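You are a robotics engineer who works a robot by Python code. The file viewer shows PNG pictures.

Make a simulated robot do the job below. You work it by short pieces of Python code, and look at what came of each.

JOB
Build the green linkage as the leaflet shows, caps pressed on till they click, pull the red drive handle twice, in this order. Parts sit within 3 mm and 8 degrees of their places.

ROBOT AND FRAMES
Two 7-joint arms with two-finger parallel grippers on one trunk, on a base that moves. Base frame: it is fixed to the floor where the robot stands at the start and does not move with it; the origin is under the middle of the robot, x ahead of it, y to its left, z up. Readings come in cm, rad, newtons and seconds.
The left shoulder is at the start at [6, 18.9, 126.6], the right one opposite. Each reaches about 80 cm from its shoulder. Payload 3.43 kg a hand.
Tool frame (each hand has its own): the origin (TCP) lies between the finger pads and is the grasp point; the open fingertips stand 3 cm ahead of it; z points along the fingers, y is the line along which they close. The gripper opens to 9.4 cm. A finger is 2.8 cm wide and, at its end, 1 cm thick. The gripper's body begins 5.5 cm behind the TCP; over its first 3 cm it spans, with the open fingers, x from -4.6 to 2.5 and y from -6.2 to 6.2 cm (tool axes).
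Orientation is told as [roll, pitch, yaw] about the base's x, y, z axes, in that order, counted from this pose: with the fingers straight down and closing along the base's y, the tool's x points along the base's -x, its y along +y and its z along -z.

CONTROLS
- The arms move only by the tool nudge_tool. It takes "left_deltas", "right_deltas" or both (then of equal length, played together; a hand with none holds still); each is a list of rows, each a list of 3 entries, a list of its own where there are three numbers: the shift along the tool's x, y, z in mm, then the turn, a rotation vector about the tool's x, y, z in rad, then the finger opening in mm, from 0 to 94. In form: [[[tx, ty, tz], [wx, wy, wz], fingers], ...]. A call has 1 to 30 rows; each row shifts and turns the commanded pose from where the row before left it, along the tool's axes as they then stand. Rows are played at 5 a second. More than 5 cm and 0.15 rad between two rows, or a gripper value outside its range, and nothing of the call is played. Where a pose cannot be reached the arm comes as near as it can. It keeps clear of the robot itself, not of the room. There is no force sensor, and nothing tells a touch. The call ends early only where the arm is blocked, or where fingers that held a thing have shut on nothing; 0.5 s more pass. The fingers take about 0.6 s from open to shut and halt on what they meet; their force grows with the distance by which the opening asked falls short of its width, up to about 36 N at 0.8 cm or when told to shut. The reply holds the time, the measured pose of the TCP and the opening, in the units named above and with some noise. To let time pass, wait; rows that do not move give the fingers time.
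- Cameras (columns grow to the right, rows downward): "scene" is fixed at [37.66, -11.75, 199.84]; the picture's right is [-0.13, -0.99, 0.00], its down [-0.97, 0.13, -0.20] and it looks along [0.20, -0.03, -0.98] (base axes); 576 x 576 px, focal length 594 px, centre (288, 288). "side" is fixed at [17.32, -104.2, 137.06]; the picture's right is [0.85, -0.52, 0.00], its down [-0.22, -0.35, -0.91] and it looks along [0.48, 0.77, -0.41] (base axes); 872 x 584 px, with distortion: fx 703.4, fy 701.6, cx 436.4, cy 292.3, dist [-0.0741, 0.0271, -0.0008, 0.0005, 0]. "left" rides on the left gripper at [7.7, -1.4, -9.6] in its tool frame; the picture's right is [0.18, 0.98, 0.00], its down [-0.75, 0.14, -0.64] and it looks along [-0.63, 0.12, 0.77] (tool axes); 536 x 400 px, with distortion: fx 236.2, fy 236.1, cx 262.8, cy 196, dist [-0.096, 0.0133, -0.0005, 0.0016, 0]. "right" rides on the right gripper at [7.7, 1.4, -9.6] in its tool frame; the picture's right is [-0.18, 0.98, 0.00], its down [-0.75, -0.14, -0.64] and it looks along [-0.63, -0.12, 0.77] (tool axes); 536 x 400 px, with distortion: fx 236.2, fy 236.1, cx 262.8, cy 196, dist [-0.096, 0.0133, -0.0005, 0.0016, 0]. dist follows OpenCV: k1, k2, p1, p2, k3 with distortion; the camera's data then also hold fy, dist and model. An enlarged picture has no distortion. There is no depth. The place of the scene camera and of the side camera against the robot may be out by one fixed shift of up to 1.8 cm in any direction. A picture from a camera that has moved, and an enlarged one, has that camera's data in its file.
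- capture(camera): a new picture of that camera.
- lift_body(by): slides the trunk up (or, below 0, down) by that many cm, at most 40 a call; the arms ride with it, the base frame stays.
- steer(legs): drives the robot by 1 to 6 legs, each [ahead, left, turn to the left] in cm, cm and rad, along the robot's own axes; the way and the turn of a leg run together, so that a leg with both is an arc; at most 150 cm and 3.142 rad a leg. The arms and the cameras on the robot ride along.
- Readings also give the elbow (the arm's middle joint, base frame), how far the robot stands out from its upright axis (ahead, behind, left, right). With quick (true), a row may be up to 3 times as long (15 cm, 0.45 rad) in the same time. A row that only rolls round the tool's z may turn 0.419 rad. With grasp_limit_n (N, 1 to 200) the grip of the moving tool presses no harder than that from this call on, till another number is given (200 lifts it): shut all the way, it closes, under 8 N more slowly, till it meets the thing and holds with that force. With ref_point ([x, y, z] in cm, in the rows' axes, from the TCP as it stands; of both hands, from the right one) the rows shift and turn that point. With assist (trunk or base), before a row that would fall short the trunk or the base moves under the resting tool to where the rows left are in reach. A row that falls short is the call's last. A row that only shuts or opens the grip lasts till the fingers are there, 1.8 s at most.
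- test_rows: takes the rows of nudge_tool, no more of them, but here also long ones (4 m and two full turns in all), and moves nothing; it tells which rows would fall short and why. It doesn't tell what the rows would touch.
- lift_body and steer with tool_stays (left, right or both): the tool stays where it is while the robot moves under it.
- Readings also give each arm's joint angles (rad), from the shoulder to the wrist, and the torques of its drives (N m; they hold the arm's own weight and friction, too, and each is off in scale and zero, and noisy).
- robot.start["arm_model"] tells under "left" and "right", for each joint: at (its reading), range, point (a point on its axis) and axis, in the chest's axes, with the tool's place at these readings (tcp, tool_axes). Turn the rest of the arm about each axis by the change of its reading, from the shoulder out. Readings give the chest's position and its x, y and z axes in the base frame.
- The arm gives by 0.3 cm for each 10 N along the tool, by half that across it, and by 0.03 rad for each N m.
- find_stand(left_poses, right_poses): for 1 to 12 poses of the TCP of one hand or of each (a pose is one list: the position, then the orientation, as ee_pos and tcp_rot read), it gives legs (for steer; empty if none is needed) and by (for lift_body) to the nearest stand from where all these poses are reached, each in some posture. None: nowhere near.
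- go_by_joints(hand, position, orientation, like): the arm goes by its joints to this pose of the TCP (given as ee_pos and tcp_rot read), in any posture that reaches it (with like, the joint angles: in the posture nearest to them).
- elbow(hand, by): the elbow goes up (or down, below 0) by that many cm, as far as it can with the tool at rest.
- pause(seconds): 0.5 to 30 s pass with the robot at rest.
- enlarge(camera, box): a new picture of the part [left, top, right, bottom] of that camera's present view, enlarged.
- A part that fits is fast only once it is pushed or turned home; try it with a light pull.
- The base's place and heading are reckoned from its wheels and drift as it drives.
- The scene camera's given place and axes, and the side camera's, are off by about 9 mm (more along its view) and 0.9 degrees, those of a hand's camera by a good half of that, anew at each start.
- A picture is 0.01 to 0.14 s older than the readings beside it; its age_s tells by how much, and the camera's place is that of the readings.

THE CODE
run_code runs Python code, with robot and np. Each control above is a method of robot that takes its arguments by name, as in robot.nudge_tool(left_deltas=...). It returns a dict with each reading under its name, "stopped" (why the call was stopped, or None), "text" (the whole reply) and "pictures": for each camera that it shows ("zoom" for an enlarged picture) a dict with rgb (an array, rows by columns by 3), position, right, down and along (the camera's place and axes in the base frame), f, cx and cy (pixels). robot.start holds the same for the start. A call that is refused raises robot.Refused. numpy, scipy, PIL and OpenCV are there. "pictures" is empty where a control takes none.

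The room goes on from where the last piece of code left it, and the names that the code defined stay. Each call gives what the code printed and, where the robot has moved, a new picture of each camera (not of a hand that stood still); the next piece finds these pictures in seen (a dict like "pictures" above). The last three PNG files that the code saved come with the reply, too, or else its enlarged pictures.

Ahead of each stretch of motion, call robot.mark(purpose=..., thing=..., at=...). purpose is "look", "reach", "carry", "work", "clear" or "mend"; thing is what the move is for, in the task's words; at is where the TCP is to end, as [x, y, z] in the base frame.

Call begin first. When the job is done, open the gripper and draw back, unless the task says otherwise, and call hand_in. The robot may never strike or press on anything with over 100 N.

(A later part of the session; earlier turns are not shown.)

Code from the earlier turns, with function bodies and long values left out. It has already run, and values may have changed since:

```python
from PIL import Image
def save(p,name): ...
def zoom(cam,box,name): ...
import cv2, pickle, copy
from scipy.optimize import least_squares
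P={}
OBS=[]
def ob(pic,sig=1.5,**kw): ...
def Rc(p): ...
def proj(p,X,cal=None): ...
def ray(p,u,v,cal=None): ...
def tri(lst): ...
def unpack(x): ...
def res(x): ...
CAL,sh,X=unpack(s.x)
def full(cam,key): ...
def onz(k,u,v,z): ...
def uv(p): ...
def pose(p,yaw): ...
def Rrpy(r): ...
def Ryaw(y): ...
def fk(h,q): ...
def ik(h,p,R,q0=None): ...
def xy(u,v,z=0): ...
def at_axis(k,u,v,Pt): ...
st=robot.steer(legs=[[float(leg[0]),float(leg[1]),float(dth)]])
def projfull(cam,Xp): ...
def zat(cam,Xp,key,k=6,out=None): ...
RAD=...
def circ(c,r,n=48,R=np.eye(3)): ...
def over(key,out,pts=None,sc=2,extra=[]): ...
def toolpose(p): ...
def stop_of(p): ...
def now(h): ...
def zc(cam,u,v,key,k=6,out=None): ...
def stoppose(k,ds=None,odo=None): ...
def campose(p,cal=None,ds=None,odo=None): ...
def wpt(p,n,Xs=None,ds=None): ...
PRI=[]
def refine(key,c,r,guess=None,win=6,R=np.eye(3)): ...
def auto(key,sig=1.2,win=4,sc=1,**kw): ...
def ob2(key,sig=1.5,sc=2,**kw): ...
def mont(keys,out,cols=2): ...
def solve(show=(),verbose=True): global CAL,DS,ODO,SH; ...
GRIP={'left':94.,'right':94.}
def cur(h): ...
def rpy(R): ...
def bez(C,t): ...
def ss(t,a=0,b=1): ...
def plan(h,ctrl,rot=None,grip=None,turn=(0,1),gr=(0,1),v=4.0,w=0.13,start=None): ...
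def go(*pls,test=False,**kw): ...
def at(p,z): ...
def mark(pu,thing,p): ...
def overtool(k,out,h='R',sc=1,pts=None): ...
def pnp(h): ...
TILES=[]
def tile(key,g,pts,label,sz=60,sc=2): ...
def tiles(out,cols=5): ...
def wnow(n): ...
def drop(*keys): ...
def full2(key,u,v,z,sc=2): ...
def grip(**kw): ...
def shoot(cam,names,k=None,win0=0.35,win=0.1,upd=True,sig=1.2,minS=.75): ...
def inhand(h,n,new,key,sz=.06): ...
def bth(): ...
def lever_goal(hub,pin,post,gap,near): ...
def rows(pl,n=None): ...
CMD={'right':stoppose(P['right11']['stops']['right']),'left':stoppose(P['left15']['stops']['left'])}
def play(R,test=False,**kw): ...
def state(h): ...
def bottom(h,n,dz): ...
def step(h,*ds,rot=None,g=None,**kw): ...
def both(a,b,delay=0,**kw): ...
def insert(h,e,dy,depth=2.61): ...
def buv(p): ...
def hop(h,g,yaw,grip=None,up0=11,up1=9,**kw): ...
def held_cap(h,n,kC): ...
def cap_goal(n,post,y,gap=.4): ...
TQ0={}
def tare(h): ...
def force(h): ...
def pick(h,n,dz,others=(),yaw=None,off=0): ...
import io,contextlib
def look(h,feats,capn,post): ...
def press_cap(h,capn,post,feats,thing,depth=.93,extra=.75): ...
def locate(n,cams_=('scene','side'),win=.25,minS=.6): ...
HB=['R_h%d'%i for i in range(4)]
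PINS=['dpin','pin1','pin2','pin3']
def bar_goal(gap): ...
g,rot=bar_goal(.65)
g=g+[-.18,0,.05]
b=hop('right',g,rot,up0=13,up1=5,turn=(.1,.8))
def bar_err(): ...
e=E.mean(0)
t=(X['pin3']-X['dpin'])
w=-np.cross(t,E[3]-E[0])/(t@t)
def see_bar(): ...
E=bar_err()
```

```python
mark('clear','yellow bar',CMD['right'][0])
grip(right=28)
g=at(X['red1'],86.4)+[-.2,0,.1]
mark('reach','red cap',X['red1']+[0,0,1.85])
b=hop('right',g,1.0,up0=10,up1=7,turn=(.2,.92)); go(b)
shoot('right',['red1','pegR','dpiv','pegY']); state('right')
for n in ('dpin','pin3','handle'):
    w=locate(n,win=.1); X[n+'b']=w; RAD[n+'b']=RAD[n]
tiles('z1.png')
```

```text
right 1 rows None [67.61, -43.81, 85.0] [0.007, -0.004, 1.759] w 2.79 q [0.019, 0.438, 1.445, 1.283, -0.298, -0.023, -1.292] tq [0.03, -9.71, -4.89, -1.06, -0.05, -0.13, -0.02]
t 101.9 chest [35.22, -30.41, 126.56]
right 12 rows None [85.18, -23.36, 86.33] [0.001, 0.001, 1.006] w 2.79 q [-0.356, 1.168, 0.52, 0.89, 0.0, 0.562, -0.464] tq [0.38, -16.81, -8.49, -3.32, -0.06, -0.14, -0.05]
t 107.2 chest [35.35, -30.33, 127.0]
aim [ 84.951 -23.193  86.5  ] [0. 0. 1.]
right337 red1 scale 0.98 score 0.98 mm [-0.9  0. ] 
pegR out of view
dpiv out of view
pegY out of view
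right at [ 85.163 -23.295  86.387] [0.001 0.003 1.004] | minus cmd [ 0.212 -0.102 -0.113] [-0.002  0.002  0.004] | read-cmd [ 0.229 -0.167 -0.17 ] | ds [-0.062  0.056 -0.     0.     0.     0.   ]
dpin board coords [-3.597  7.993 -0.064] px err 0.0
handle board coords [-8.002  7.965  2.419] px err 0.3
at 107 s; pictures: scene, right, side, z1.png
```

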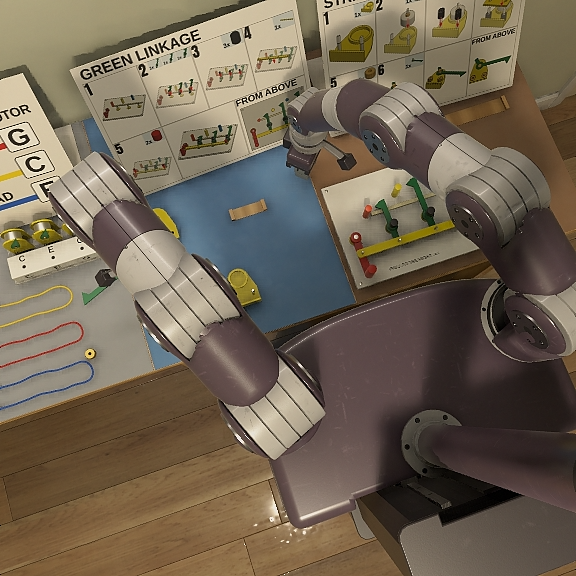

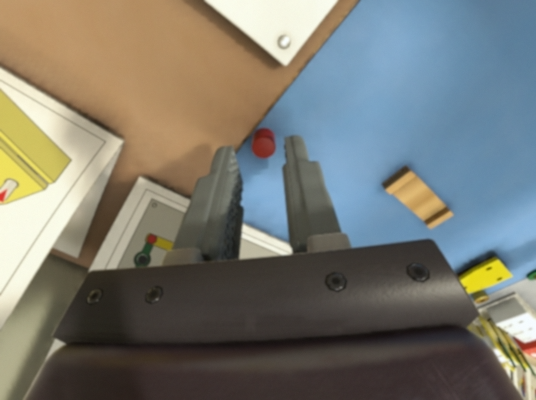

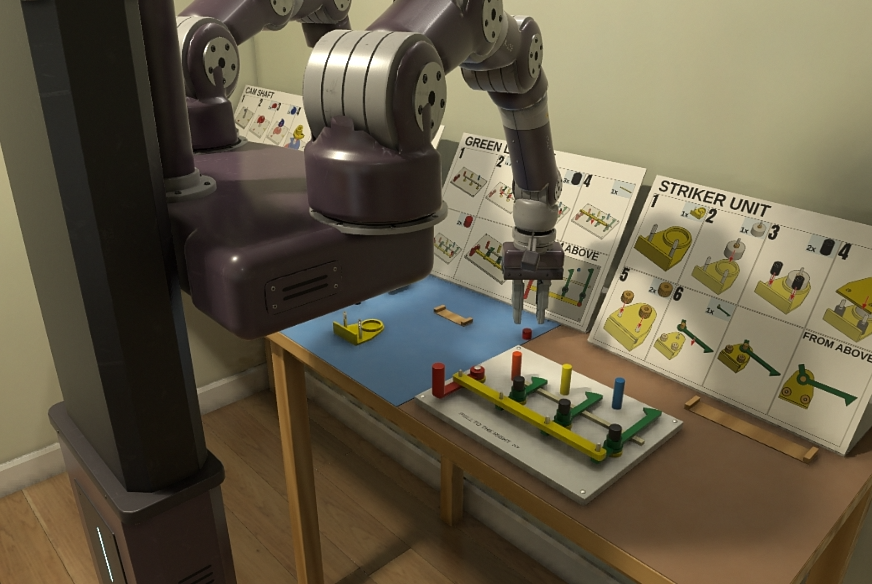

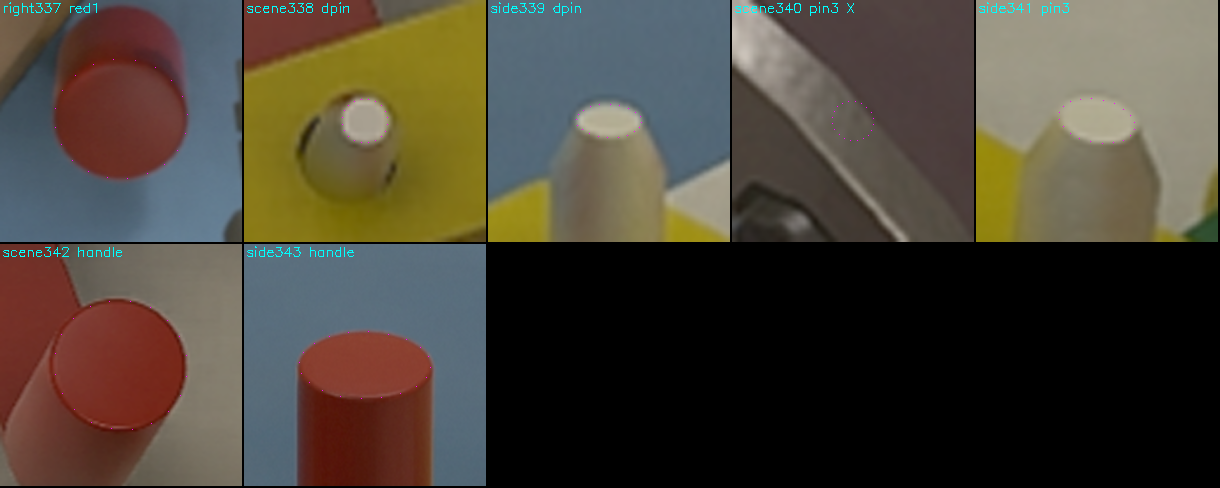

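```python
def locate1(n,cam='side',win=.2):
    n0=len(OBS); shoot(cam,[n],win0=win,minS=.6,upd=False); o=OBS[n0]; del OBS[n0:]
    W=onz(o[0],o[2],o[3],X[n][2]); print(n,buv(W)); return W
X['pin3b']=locate1('pin3'); TILES.clear()
RAD['scrBL']=.36
shoot('right',['scrBL'],win0=.1,sig=2)
kC=pick('right','red1',1.85,['scrBL'])
if GRIP['right']==0 and 1.3<st['right_gripper_width']<1.7:
    cap=held_cap('right','red1',kC)
    g=cap_goal(cap,'pin3b',.73,.5)+[-.21,.04,.1]
    mark('carry','red cap',g)
    b=hop('right',g,.73,up0=13,up1=7); print(b['pos'][::40]); go(b)
    FE=['cap2','cap1','dpiv','cap3']
    shoot('right',FE+[cap],minS=.7); shoot('side',[cap],win0=.15,minS=.6); state('right')
    print(bottom('right',cap,1.52)-X['pin3b'])
tiles('z1.png')
```

```text
side344 pin3 scale 0.95 score 1.04 mm [ 0.3 -0.1] 
pin3 [ -3.548 -15.999  -0.08 ]
right345 scrBL scale 0.96 score 0.92 mm [0.  0.1] 
right 5 rows None [85.17, -23.08, 83.35] [0.004, -0.004, 0.995] w 2.79 q [-0.358, 1.279, 0.489, 0.815, 0.012, 0.557, -0.463] tq [-0.28, -16.75, -7.79, -2.89, -0.14, -0.19, -0.03]
t 108.4 chest [35.35, -30.32, 127.0]
aim [ 85.151 -23.193  83.368] [0. 0. 1.]
right346 red1 scale 1.00 score 0.95 mm [ 0.6 -1.1] 
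right347 scrBL scale 0.98 score 0.85 mm [ 0.1 -0.5] 
right at [ 85.083 -23.104  83.476] [ 0.008 -0.001  0.997] | minus cmd [ 0.134 -0.025  0.004] [0.003 0.008 0.001] | read-cmd [ 0.221 -0.    -0.121] | ds [ 0.14   0.058 -0.003  0.    -0.    -0.   ]
in tool [ 0.04  -0.12   1.956]
right 1 rows None [85.14, -23.05, 83.34] [0.004, -0.002, 0.995] w 1.52 q [-0.36, 1.279, 0.489, 0.815, 0.01, 0.557, -0.461] tq [0.16, -17.21, -8.14, -3.06, -0.09, -0.22, -0.02]
t 108.9 chest [35.35, -30.32, 127.0]
right348 R_red1 scale 0.95 score 0.64 mm [0.7 0.4] 
chi2 154.2 dof 744 it 1
last stops [('right', array([ 0.135,  0.048,  0.008,  0.   , -0.   , -0.   ])), ('right', array([-0.,  0., -0.,  0.,  0.,  0.]))]
R_red1 [-0.001 -0.034  1.938] [0.053 0.02  0.058]
[[ 84.949 -23.08   83.471]
 [ 84.52  -23.991  86.965]
 [ 83.355 -26.464  89.661]
 [ 81.638 -30.106  91.607]
 [ 79.555 -34.527  92.853]
 [ 77.289 -39.334  93.448]
 [ 75.026 -44.137  93.44 ]
 [ 72.95  -48.543  92.879]
 [ 71.245 -52.161  91.813]
 [ 70.095 -54.599  90.292]]
right 14 rows None [70.04, -55.57, 88.28] [0.003, 0.003, 0.735] w 1.52 q [0.478, 0.569, 1.044, 1.571, -0.007, -0.038, -1.021] tq [0.05, -10.74, -5.93, -0.2, -0.12, -0.11, -0.04]
t 112.8 chest [35.24, -30.47, 126.77]
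aim [ 69.686 -55.467  88.417] [0.   0.   0.73]
right349 cap2 scale 1.01 score 1.22 mm [0.6 1.1] 
right350 cap1 scale 0.92 score 0.18 mm [-0.2 -0.2] REJECTED
right351 dpiv scale 1.03 score 1.37 mm [ 0.2 -0.1] 
right352 cap3 scale 0.92 score 0.55 mm [ 1.  -0.7] REJECTED
right353 R_red1 scale 1.00 score 0.70 mm [ 0.2 -0.3] REJECTED
side354 R_red1 scale 0.94 score 0.88 mm [-0.3 -0.3] 
right at [ 70.094 -55.466  88.313] [0.004 0.004 0.737] | minus cmd [ 0.407  0.001 -0.105] [0.001 0.006 0.006] | read-cmd [ 0.354 -0.103 -0.137] | ds [-0.016 -0.061 -0.095 -0.     0.    -0.   ]
[0.178 0.043 0.495]
at 113 s; pictures: scene, right, side, z1.png
```

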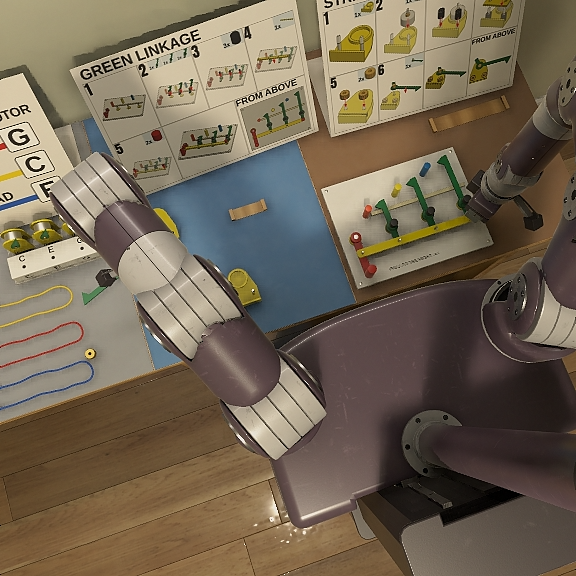

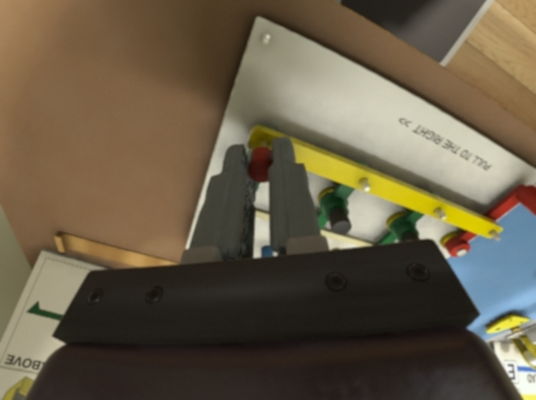

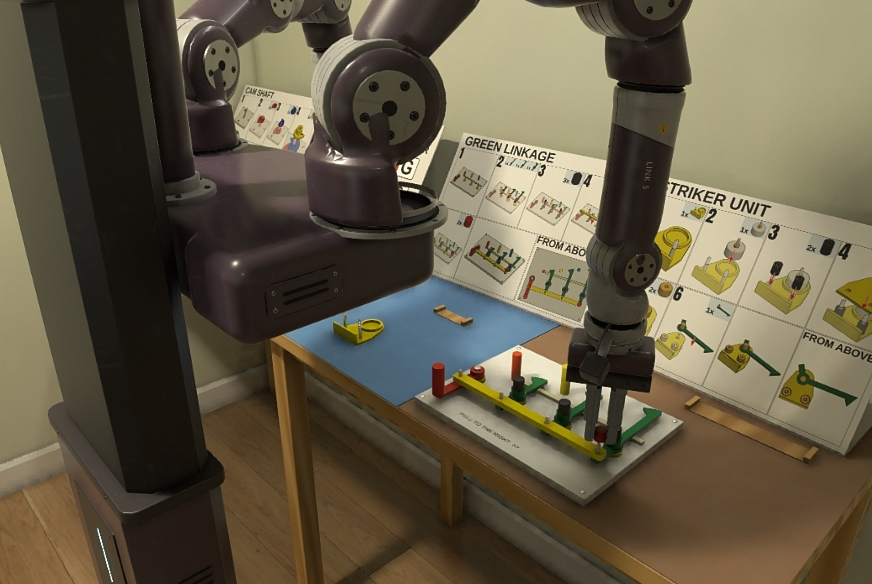

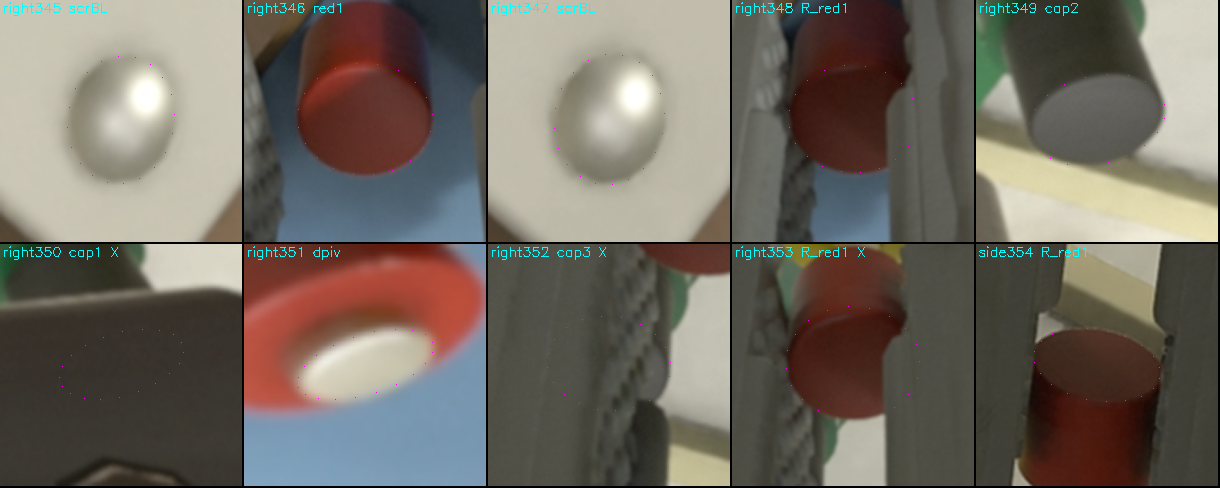

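```python
X['scrFR']=X['scrFL']+X['scrBR']-X['scrBL']; RAD['scrFR']=.35
for n in ('pin1','pin2'): X[n+'b']=X[n].copy(); RAD[n+'b']=.165
shoot('scene',['scrFR','pin1b','pin2b'],win0=.1); shoot('side',['scrFR','pin1b','pin2b'],win0=.1)
shoot('right',['scrFR','pin1b','pin2b',cap],win0=.1,upd=False,minS=.6)
zat('side',X['pin3b']+[0,0,4.5],'d7',k=5)
solve([cap,'scrFR'],False); state('right'); print(bottom('right',cap,1.52)-X['pin3b'],buv(X['pin1b']),buv(X['pin2b']))
over('d7','z2.png',[],sc=1,extra=[(n,wnow(n),RAD.get(n,.04)) for n in (cap,'R_som','R_sim','R_sip','R_sop')])
tiles('z1.png')
```

```text
scene355 scrFR scale 0.96 score 0.73 mm [ 0.3 -0.1] REJECTED
scene356 pin1b scale 1.01 score 1.61 mm [0.3 0.3] 
scene357 pin2b scale 0.98 score 1.40 mm [ 0.2 -0.5] 
side358 scrFR scale 0.98 score 0.71 mm [ 0.  -0.3] REJECTED
side359 pin1b scale 0.96 score 1.04 mm [-0.2  0.3] 
side360 pin2b scale 0.96 score 1.02 mm [0.5 0.1] 
right361 scrFR scale 0.98 score 0.57 mm [0.  0.1] REJECTED
right362 pin1b scale 1.10 score 1.09 mm [ 0.7 -0.2] 
right363 pin2b scale 1.07 score 1.41 mm [-0.4  0.3] 
right364 R_red1 scale 1.00 score 0.69 mm [ 0.2 -0.2] 
chi2 158.6 dof 758 it 1
last stops [('right', array([-0., -0., -0.,  0., -0.,  0.])), ('right', array([-0.009, -0.041, -0.095, -0.001, -0.   , -0.   ]))]
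R_red1 [ 0.029 -0.018  1.912] [0.046 0.016 0.05 ]
Traceback (most recent call last):
  File "code62", line 7, in <module>
    solve([cap,'scrFR'],False); state('right'); print(bottom('right',cap,1.52)-X['pin3b'],buv(X['pin1b']),buv(X['pin2b']))
    ~~~~~^^^^^^^^^^^^^^^^^^^^^
  File "code24", line 50, in solve
    for n in show: i=nm.index(n); print(n,X[n],sd[o+3*i:o+3*i+3])
                     ~~~~~~~~^^^
ValueError: 'scrFR' is not in list
at 113 s; pictures: 1684_zoom.png, 1687_zoom.png, 1689_zoom.png
```

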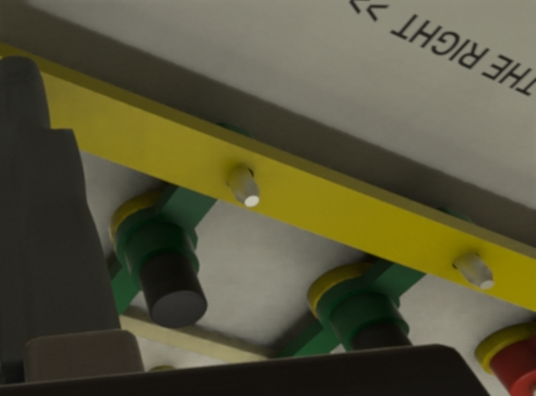

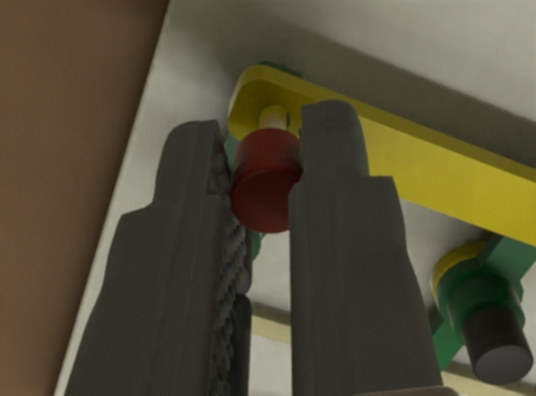

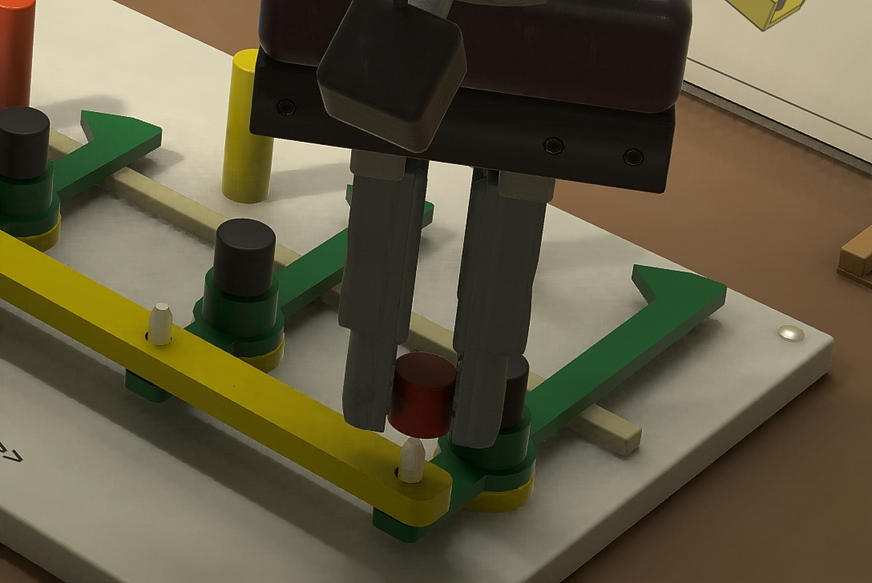

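```python
TILES.clear()
ob('d7',R_sop=(286,107),R_sim=(553,146),R_som=(633,157)); solve([cap],False)
X['pin3b']=locate1('pin3b',win=.05) if False else X['pin3b']
print(bottom('right',cap,1.52)-X['pin3b'])
def press_cap(h,capn,post,feats,thing,depth=.95,extra=.75,free=0.07):
    e=bottom(h,capn,1.52)-X[post]; tare(h)
    mark('work',thing,cur(h)[0]-e-[0,0,depth])
    step(h,[-e[0],-e[1],-e[2]*.15],[0,0,-e[2]*.45],[0,0,-e[2]*.4-.1],[0,0,-.28],[0,0,-.3],[0,0,-(depth-.68)])
    df,e,F=look(h,feats,capn,post)
    if e[2]>-.55: print('NOT ON'); return False
    step(h,[0,0,-extra*.36],[0,0,-extra*.36],[0,0,-extra*.28],[0,0,0])
    df,e1,F=look(h,feats,capn,post)
    up=cur(h)[0][2]-CMD[h][0][2]-free+.25
    step(h,[0,0,up*.43],[0,0,up*.35],[0,0,up*.22])
    df,e2,F=look(h,feats,capn,post)
    return e2[2]-e1[2]<.08
FE=['cap2','pin2b','dpiv','pin1b']
print(press_cap('right',cap,'pin3b',FE,'red cap',extra=.7))
TILES.clear(); zat('side',X['pin3b']+[0,0,1],'t1',out='z1.png')
```

```text
chi2 160.5 dof 764 it 1
last stops [('right', array([ 0., -0.,  0.,  0., -0.,  0.])), ('right', array([ 0.004, -0.038, -0.133,  0.001, -0.   ,  0.   ]))]
R_red1 [ 0.044 -0.014  1.887] [0.044 0.015 0.046]
[0.154 0.055 0.509]
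right 6 rows None [69.86, -55.61, 86.93] [0.003, 0.002, 0.735] w 1.52 q [0.482, 0.658, 0.991, 1.576, -0.009, -0.08, -1.023] tq [0.16, -10.56, -5.2, 0.16, -0.16, -0.18, 0.02]
t 114.4 chest [35.27, -30.45, 126.72]
  feats ['cap2', 'pin2b', 'dpiv', 'pin1b'] deflection [-0.051 -0.011  0.126] rpy [0.004 0.003 0.735] cap bottom - pin top [-0.05  -0.014 -0.824]
right369 R_red1 scale 0.92 score 0.66 mm [-0.2  0.3] 
force on hand (chest axes) N [0.3 0.1 1.6]
right 4 rows None [69.84, -55.62, 86.67] [-0.002, -0.001, 0.736] w 1.52 q [0.487, 0.668, 0.993, 1.567, -0.026, -0.091, -1.012] tq [0.31, -7.39, -2.32, 0.11, 0.01, 0.02, 0.01]
t 115.2 chest [35.17, -30.27, 126.92]
  feats ['cap2', 'pin2b', 'dpiv', 'pin1b'] deflection [-0.001 -0.049  0.627] rpy [-0.002 -0.003  0.739] cap bottom - pin top [ 0.027 -0.055 -1.023]
right374 R_red1 scale 0.94 score 0.67 mm [-0.1  0.3] 
force on hand (chest axes) N [ 1.2  1.  14.3]
right 3 rows None [69.84, -55.58, 86.86] [0.001, 0.001, 0.735] w 1.52 q [0.483, 0.66, 0.993, 1.574, -0.01, -0.087, -1.021] tq [0.72, -9.69, -3.92, 0.84, 0.01, 0.39, -0.1]
t 116.1 chest [35.28, -30.51, 126.74]
  feats ['cap2', 'pin2b', 'dpiv', 'pin1b'] deflection [-0.037 -0.049  0.073] rpy [0.    0.    0.735] cap bottom - pin top [-0.021 -0.055 -0.912]
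right379 R_red1 scale 0.94 score 0.66 mm [-0.2  0.3] 
force on hand (chest axes) N [3.3 1.5 1.9]
False
at 116 s; pictures: scene, right, side, z1.png
```

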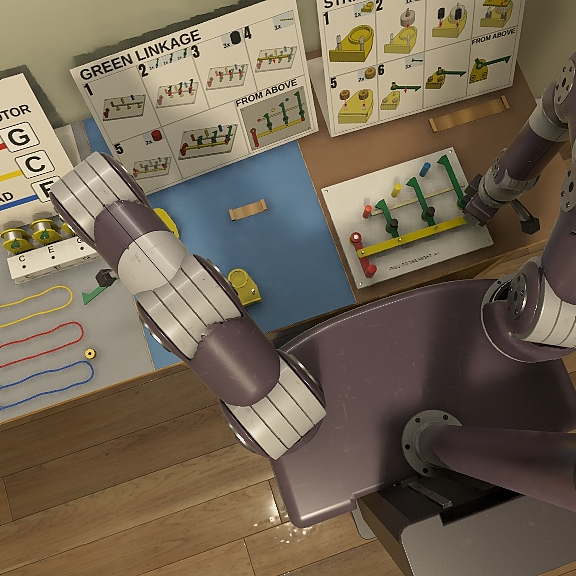

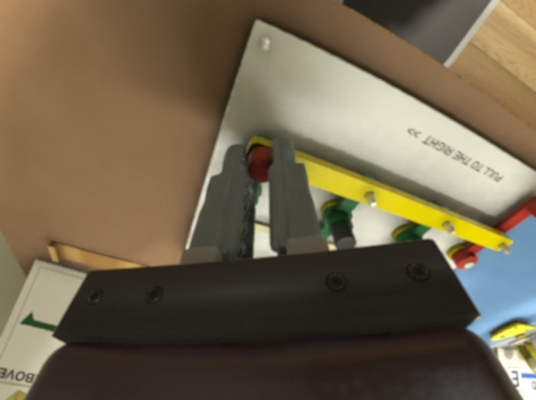

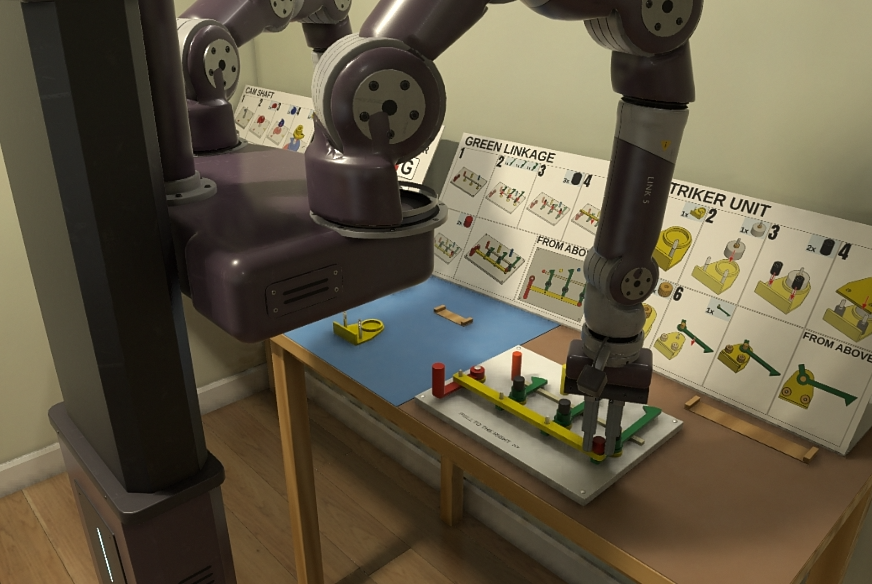

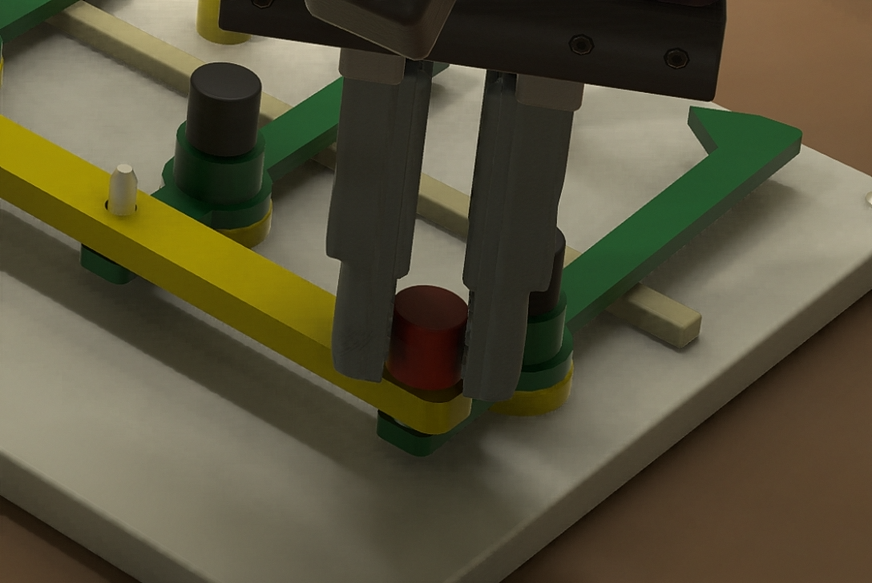

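```python
TQ0['right']=np.array(st['right_joint torques'])
step('right',[0,0,.17])
r=look('right',FE,cap,'pin3b'); TILES.clear(); zat('side',X['pin3b']+[0,0,1],'t2',out='z1.png')
```

```text
right 1 rows None [69.72, -55.56, 86.88] [0.003, 0.003, 0.735] w 1.52 q [0.482, 0.654, 0.993, 1.58, 0.0, -0.084, -1.03] tq [-0.07, -10.17, -4.57, 1.07, -0.07, 0.61, -0.1]
t 116.6 chest [35.33, -30.53, 126.74]
  feats ['cap2', 'pin2b', 'dpiv', 'pin1b'] deflection [-0.016 -0.004 -0.008] rpy [0.003 0.003 0.735] cap bottom - pin top [-0.013 -0.007 -0.824]
right384 R_red1 scale 0.95 score 0.66 mm [-0.   0.2] 
force on hand (chest axes) N [-0.8 -3.1 -4.1]
at 117 s; pictures: scene, side, z1.png
```

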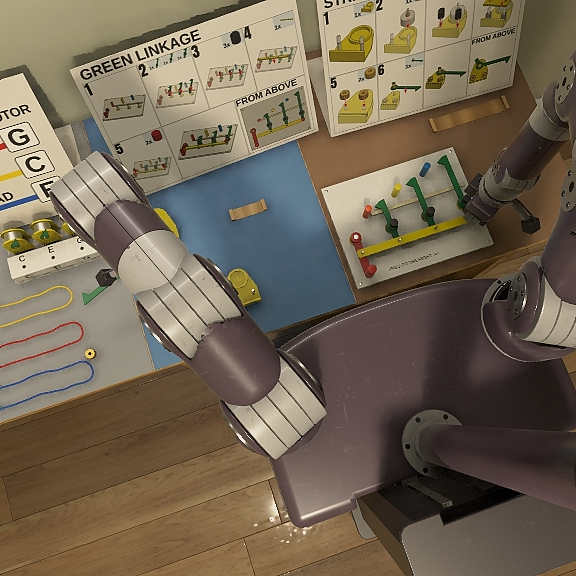

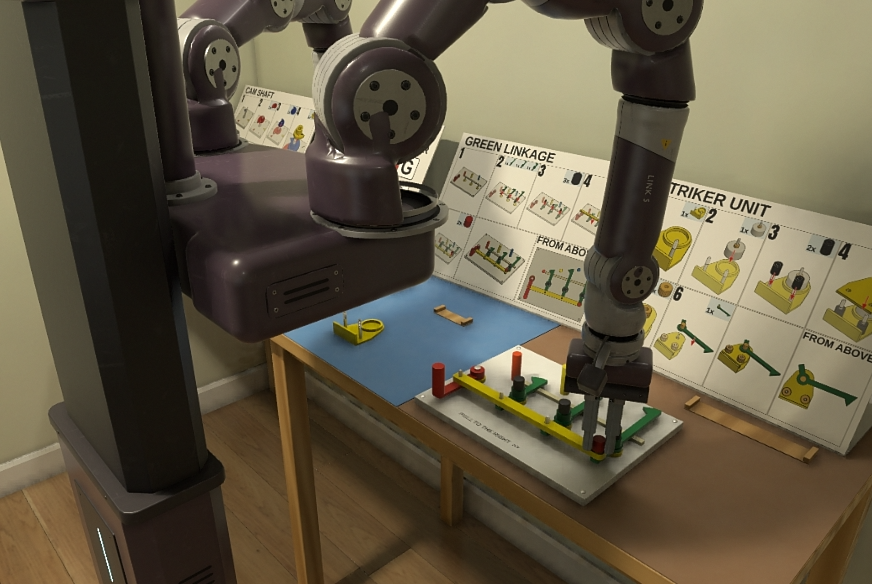

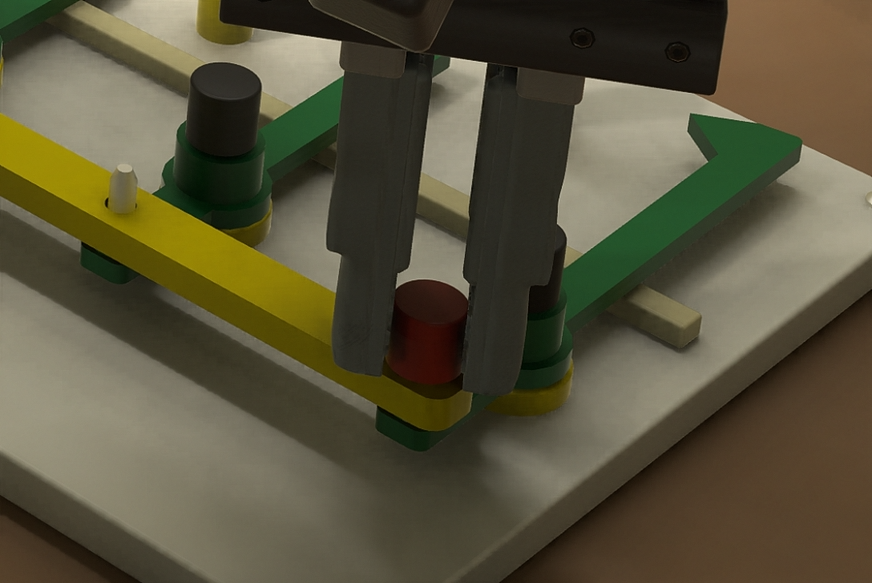

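```python
def warp_to(src,dst):
    a,b=P[src],P[dst]; s=b['f']/a['f']; M=np.array([[s,0,b['cx']-s*a['cx']],[0,s,b['cy']-s*a['cy']]])
    return cv2.warpAffine(a['rgb'],M,b['rgb'].shape[1::-1],flags=cv2.INTER_CUBIC)
A=warp_to('d7','t2'); B=P['t1']['rgb']; Cc=P['t2']['rgb']
def shift(I,J,box,m=14):
    l,t,r,b=box; up=lambda x:cv2.resize(x,None,fx=4,fy=4,interpolation=cv2.INTER_CUBIC)
    R=cv2.matchTemplate(up(J[t-m:b+m,l-m:r+m]),up(I[t:b,l:r]),cv2.TM_CCOEFF_NORMED); _,v,_,loc=cv2.minMaxLoc(R); return np.array(loc)/4-m,round(v,2)
print('tail rest->now',shift(Cc,A,(372,432,455,462)),'t1->now',shift(Cc,B,(372,432,455,462)))
print('cap t1->now',shift(Cc,B,(412,268,460,300)))
print('px per cm up',proj(P['t2'],X['pin3b']+[0,0,1])-proj(P['t2'],X['pin3b']))
Image.fromarray(cv2.resize(np.hstack([I[240:480,320:600] for I in (A,B,Cc)]),None,fx=1.6,fy=1.6)).save('z1.png')
```

```text
tail rest->now (array([2., 1.]), 0.97) t1->now (array([0.5 , 5.25]), 0.98)
cap t1->now (array([0.  , 5.75]), 1.0)
px per cm up [[  4.839 -39.62 ]]
at 117 s; pictures: z1.png
```

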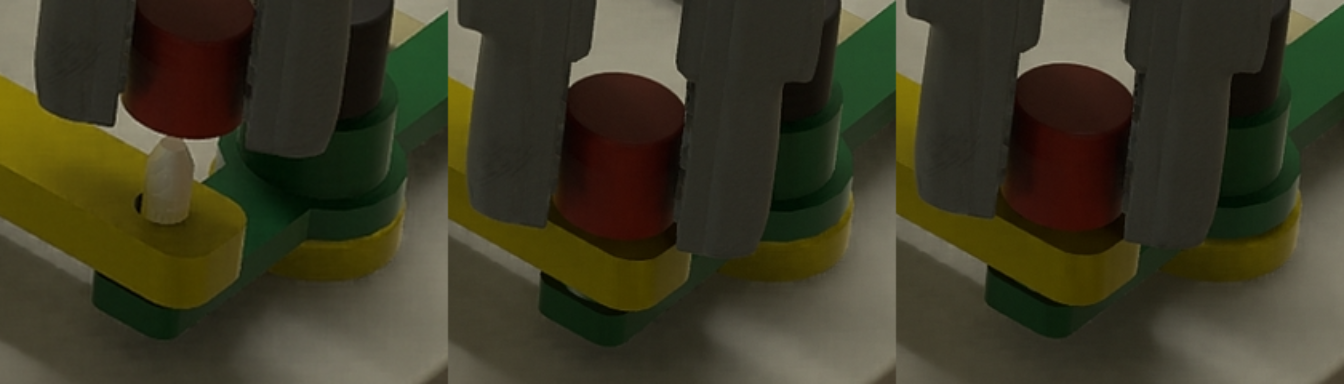

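```python
TQ0['right']=np.array(st['right_joint torques'])
step('right',[0,0,.16],[0,0,.16])
r=look('right',FE,cap,'pin3b'); TILES.clear(); zat('side',X['pin3b']+[0,0,1],'t3')
D_=P['t3']['rgb']
print('tail',shift(Cc,D_,(372,432,455,462),20),'cap',shift(Cc,D_,(412,268,460,300),20))
Image.fromarray(cv2.resize(np.hstack([I[240:480,320:600] for I in (A,Cc,D_)]),None,fx=1.6,fy=1.6)).save('z1.png')
```

```text
right 2 rows None [69.77, -55.58, 87.26] [0.001, 0.001, 0.735] w 1.52 q [0.483, 0.642, 0.991, 1.59, -0.009, -0.082, -1.023] tq [0.64, -9.45, -4.0, 1.02, -0.06, 0.73, -0.1]
t 117.2 chest [35.3, -30.5, 126.76]
  feats ['cap2', 'pin2b', 'dpiv', 'pin1b'] deflection [-0.038 -0.031  0.086] rpy [0.    0.002 0.736] cap bottom - pin top [-0.026 -0.04  -0.41 ]
right389 R_red1 scale 0.95 score 0.68 mm [0.  0.2] 
force on hand (chest axes) N [1.4 2.2 2.4]
tail (array([  1.75, -14.5 ]), 0.87) cap (array([  1.5, -14.5]), 1.0)
at 117 s; pictures: scene, right, side, z1.png
```

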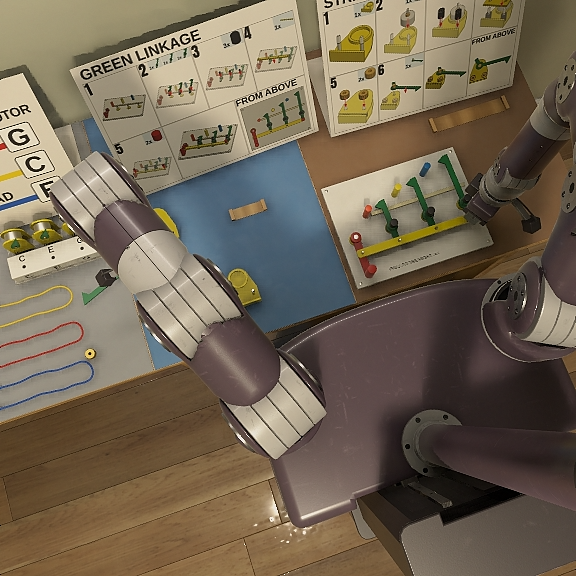

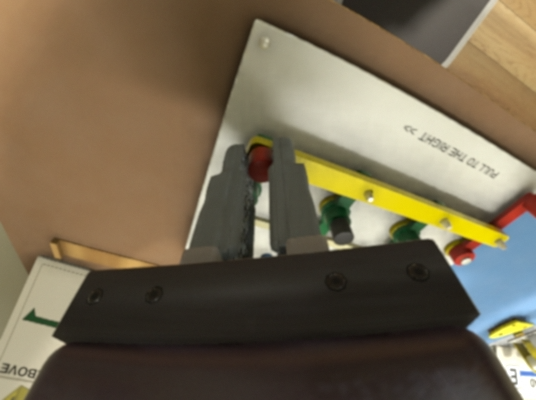

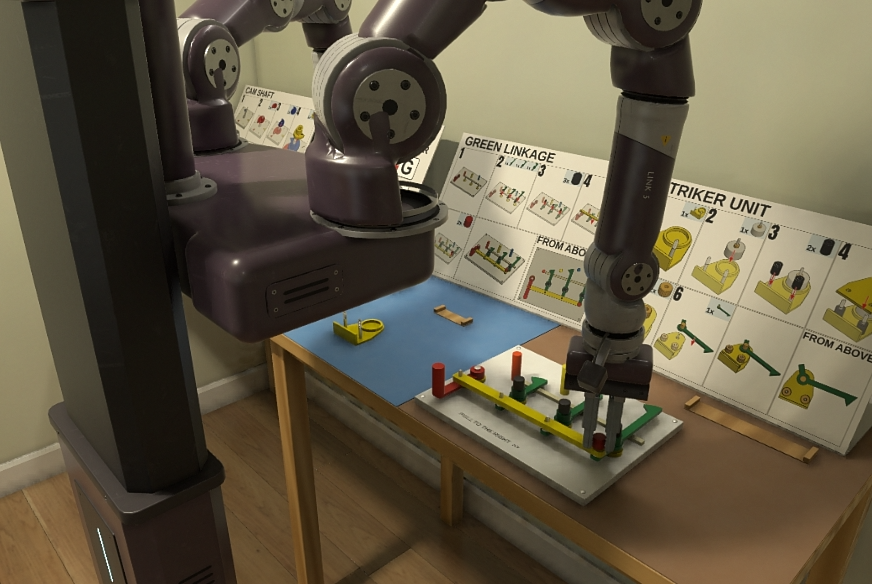

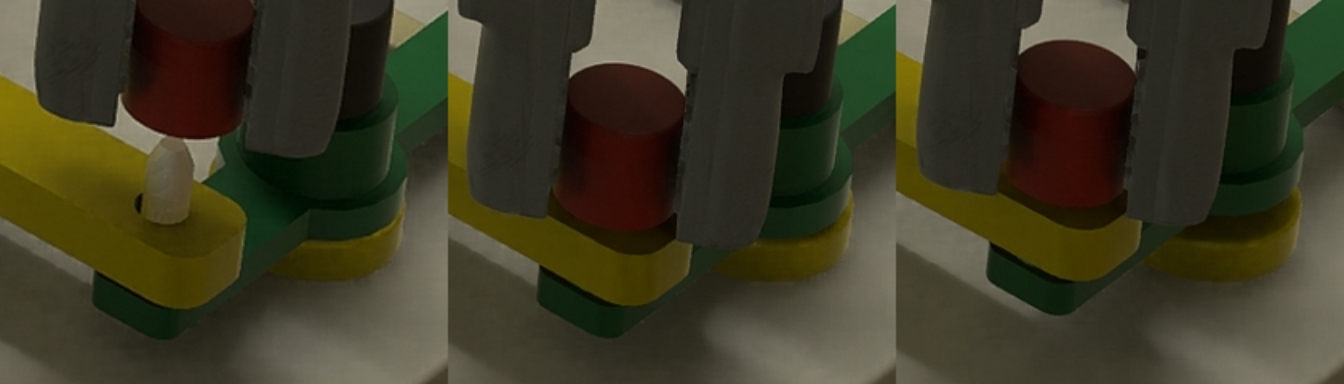

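```python
Image.fromarray((255*(cv2.resize(np.hstack([I[180:440,480:620] for I in (A,B,Cc,D_)]),None,fx=2.2,fy=2.2)/255.)**.7).astype(np.uint8)).save('z1.png')
zat('side',X['pin2']+[0,4,-1],'t4',k=3.5,out='z2.png')
for n in ('cap1','cap2'): locate(n)
TILES.clear()
```

```text
cap1 board coords [-0.006 -0.012  0.587] px err 0.1
cap2 board coords [ 0.005 -7.99   0.587] px err 0.1
at 117 s; pictures: z1.png, z2.png
```

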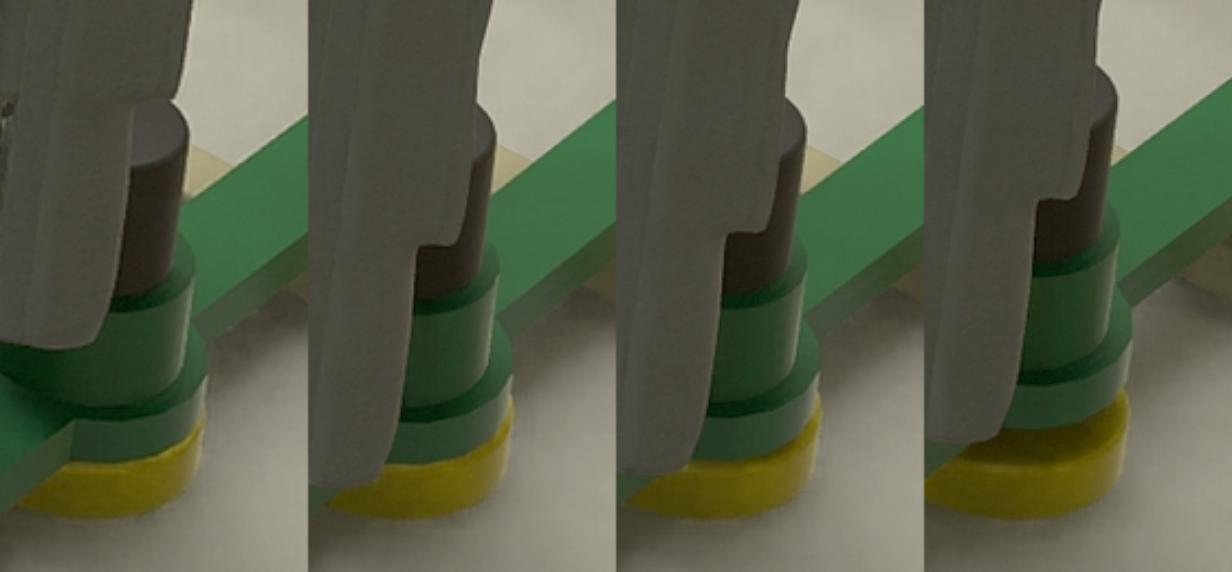

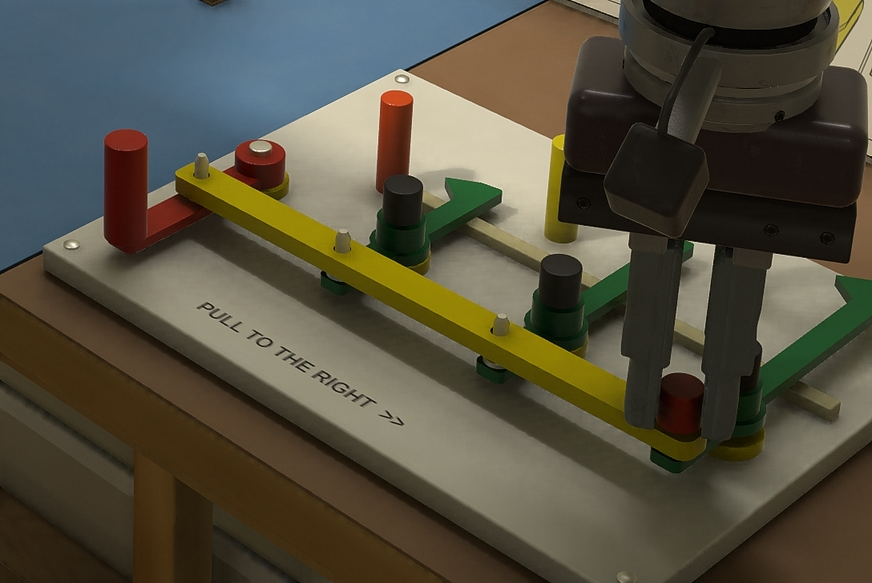

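```python
mark('mend','red cap',cur('right')[0]-[0,0,.45])
TQ0['right']=np.array(st['right_joint torques'])
step('right',[0,0,-.25],[0,0,-.35],[0,0,-.4],[0,0,-.3],[0,0,-.15],[0,0,0])
df,e,F=look('right',['cap2','dpiv','pin2b'],cap,'pin3b')
up=cur('right')[0][2]-CMD['right'][0][2]+.12
step('right',[0,0,up*.55],[0,0,up*.45])
df,e,F=look('right',['cap2','dpiv','pin2b'],cap,'pin3b'); TILES.clear(); state('right')
zat('side',X['pin3b']+[0,0,1],'t5'); E_=P['t5']['rgb']
print('tail vs rest',shift(E_,A,(372,432,455,462)))
save(P['t5'],'z1.png')
```

```text
right 6 rows None [69.75, -55.66, 86.67] [-0.002, 0.002, 0.734] w 1.52 q [0.48, 0.674, 0.993, 1.564, 0.023, -0.089, -1.051] tq [-1.0, -5.5, -2.02, -0.14, -0.21, -0.16, 0.03]
t 118.4 chest [34.97, -30.5, 126.73]
  feats ['cap2', 'dpiv', 'pin2b'] deflection [-0.063 -0.062  0.961] rpy [-0.005  0.004  0.736] cap bottom - pin top [-0.042 -0.089 -0.985]
right397 R_red1 scale 1.03 score 0.65 mm [ 0.4 -0.3] 
force on hand (chest axes) N [-5.9 -3.9 21.5]
right 2 rows None [69.8, -55.62, 86.77] [0.003, 0.005, 0.734] w 1.52 q [0.478, 0.663, 0.991, 1.573, 0.023, -0.08, -1.049] tq [0.21, -10.64, -5.16, 0.08, -0.06, 0.06, -0.09]
t 119.1 chest [35.23, -30.45, 126.87]
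  feats ['cap2', 'dpiv', 'pin2b'] deflection [-0.044  0.034 -0.009] rpy [0.006 0.007 0.735] cap bottom - pin top [-0.055  0.027 -1.017]
right401 R_red1 scale 0.96 score 0.68 mm [0.  0.1] 
force on hand (chest axes) N [-2.8 -0.1  0.1]
right at [ 69.917 -55.463  86.749] [0.006 0.007 0.735] | minus cmd [ 0.384  0.058 -0.152] [-0.     0.009  0.005] | read-cmd [ 0.268 -0.098 -0.131] | ds [ 0.019 -0.066  0.036 -0.001 -0.     0.001]
tail vs rest (array([ 8.25, -0.75]), 0.85)
at 119 s; pictures: scene, right, side, z1.png
```

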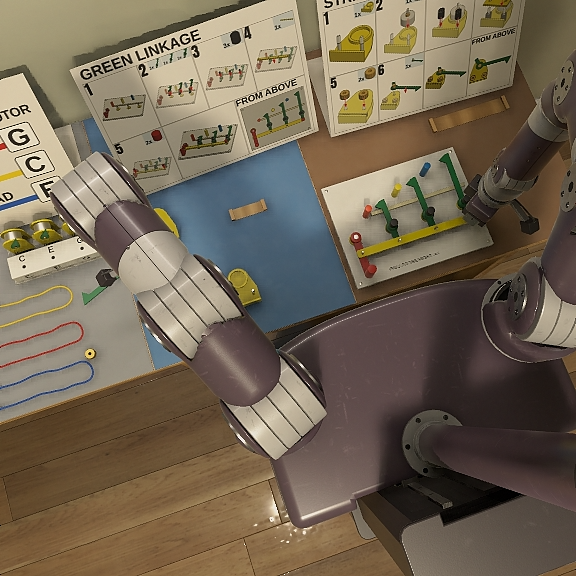

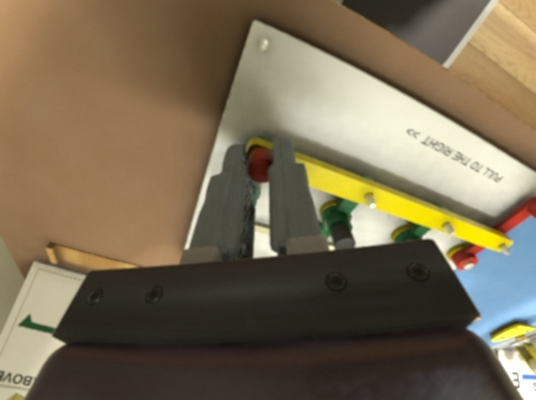

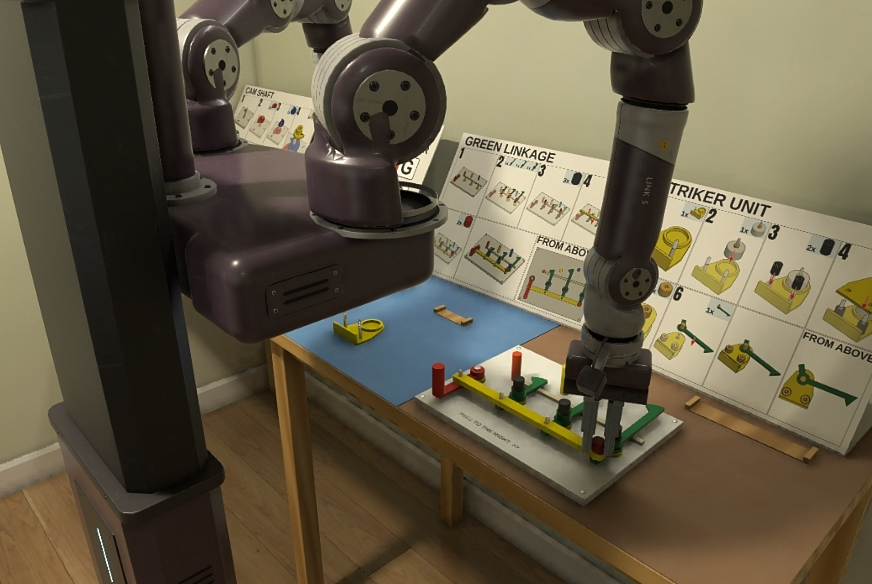

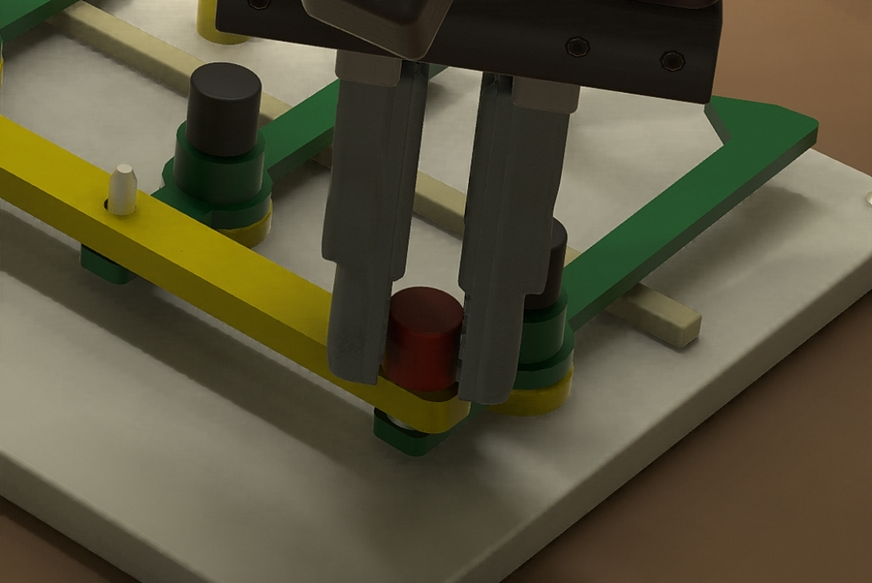

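```python
X['rcap3']=wnow(cap).copy(); RAD['rcap3']=.775
mark('mend','black cap',X['cap3']+[0,0,2])
grip(right=28)
g=at(X['cap3'],89.3)+[-.33,-.02,.05]
b=plan('right',[CMD['right'][0]+[0,0,4.5],CMD['right'][0]+[0,0,4.5],g+[0,0,1],g],.73,start=CMD['right'],v=2.2); print(b['pos'][::40])
go(b)
shoot('right',['cap2','cap1','dpiv']); state('right')
def locate2(n,cams_,win=.3):
    n0=len(OBS)
    for c in cams_: shoot(c,[n],win0=win,minS=.6,upd=False)
    L=[(o[0],o[2],o[3]) for o in OBS[n0:]]; del OBS[n0:]; return L
L=locate2('cap3',['side','right'])
for k,u,v in L: print(k,at_axis(k,u,v,X['post3'])[0]-X['post3'][2])
L=locate2('rcap3',['side','right','scene']); print(buv(tri(L[:2])),buv(tri(L)))
tiles('z1.png'); zat('side',X['pin3b']+[0,0,1],'t6',out='z2.png')
```

```text
right 1 rows None [69.76, -55.58, 86.82] [0.006, 0.008, 0.736] w 2.81 q [0.476, 0.665, 0.99, 1.574, 0.026, -0.08, -1.051] tq [0.42, -11.49, -4.91, -0.67, -0.12, -0.13, -0.01]
t 119.6 chest [35.18, -30.42, 126.91]
[[ 69.532 -55.522  86.901]
 [ 69.546 -55.519  88.448]
 [ 69.629 -55.504  89.532]
 [ 69.831 -55.467  90.228]
 [ 70.171 -55.405  90.606]
 [ 70.646 -55.318  90.729]
 [ 71.225 -55.212  90.654]
 [ 71.852 -55.098  90.435]
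 [ 72.445 -54.989  90.116]
 [ 72.897 -54.907  89.74 ]]
right 7 rows None [73.37, -54.98, 89.24] [0.004, 0.003, 0.735] w 2.81 q [0.426, 0.682, 0.843, 1.611, 0.035, 0.009, -1.009] tq [-0.08, -12.33, -5.65, -0.61, 0.07, -0.18, -0.09]
t 121.3 chest [35.22, -30.42, 127.31]
aim [ 73.074 -54.874  89.35 ] [0.   0.   0.73]
right402 cap2 scale 1.01 score 1.28 mm [ 0.5 -0.9] 
right403 cap1 scale 1.00 score 1.38 mm [0.2 0.1] 
right404 dpiv scale 1.03 score 1.30 mm [0. 0.] 
right at [ 73.386 -54.84   89.313] [0.003 0.003 0.735] | minus cmd [ 0.311  0.035 -0.037] [0.    0.004 0.005] | read-cmd [ 0.296 -0.106 -0.11 ] | ds [ 0.089  0.025  0.023 -0.    -0.    -0.   ]
side405 cap3 scale 1.01 score 1.39 mm [ 0.2 -1. ] 
right406 cap3 scale 1.03 score 1.10 mm [0.1 0.5] 
side405 0.7015348153734067
right406 0.6824865825110322
side407 rcap3 scale 1.01 score 1.30 mm [ 0.2 -1.8] 
right408 rcap3 scale 1.01 score 1.04 mm [0.4 1.5] 
scene409 rcap3 scale 1.03 score 1.09 mm [-0.7 -1.1] 
[ -3.506 -15.906   0.584] [ -3.491 -15.895   0.563]
at 121 s; pictures: scene, right, side, z1.png, z2.png
```

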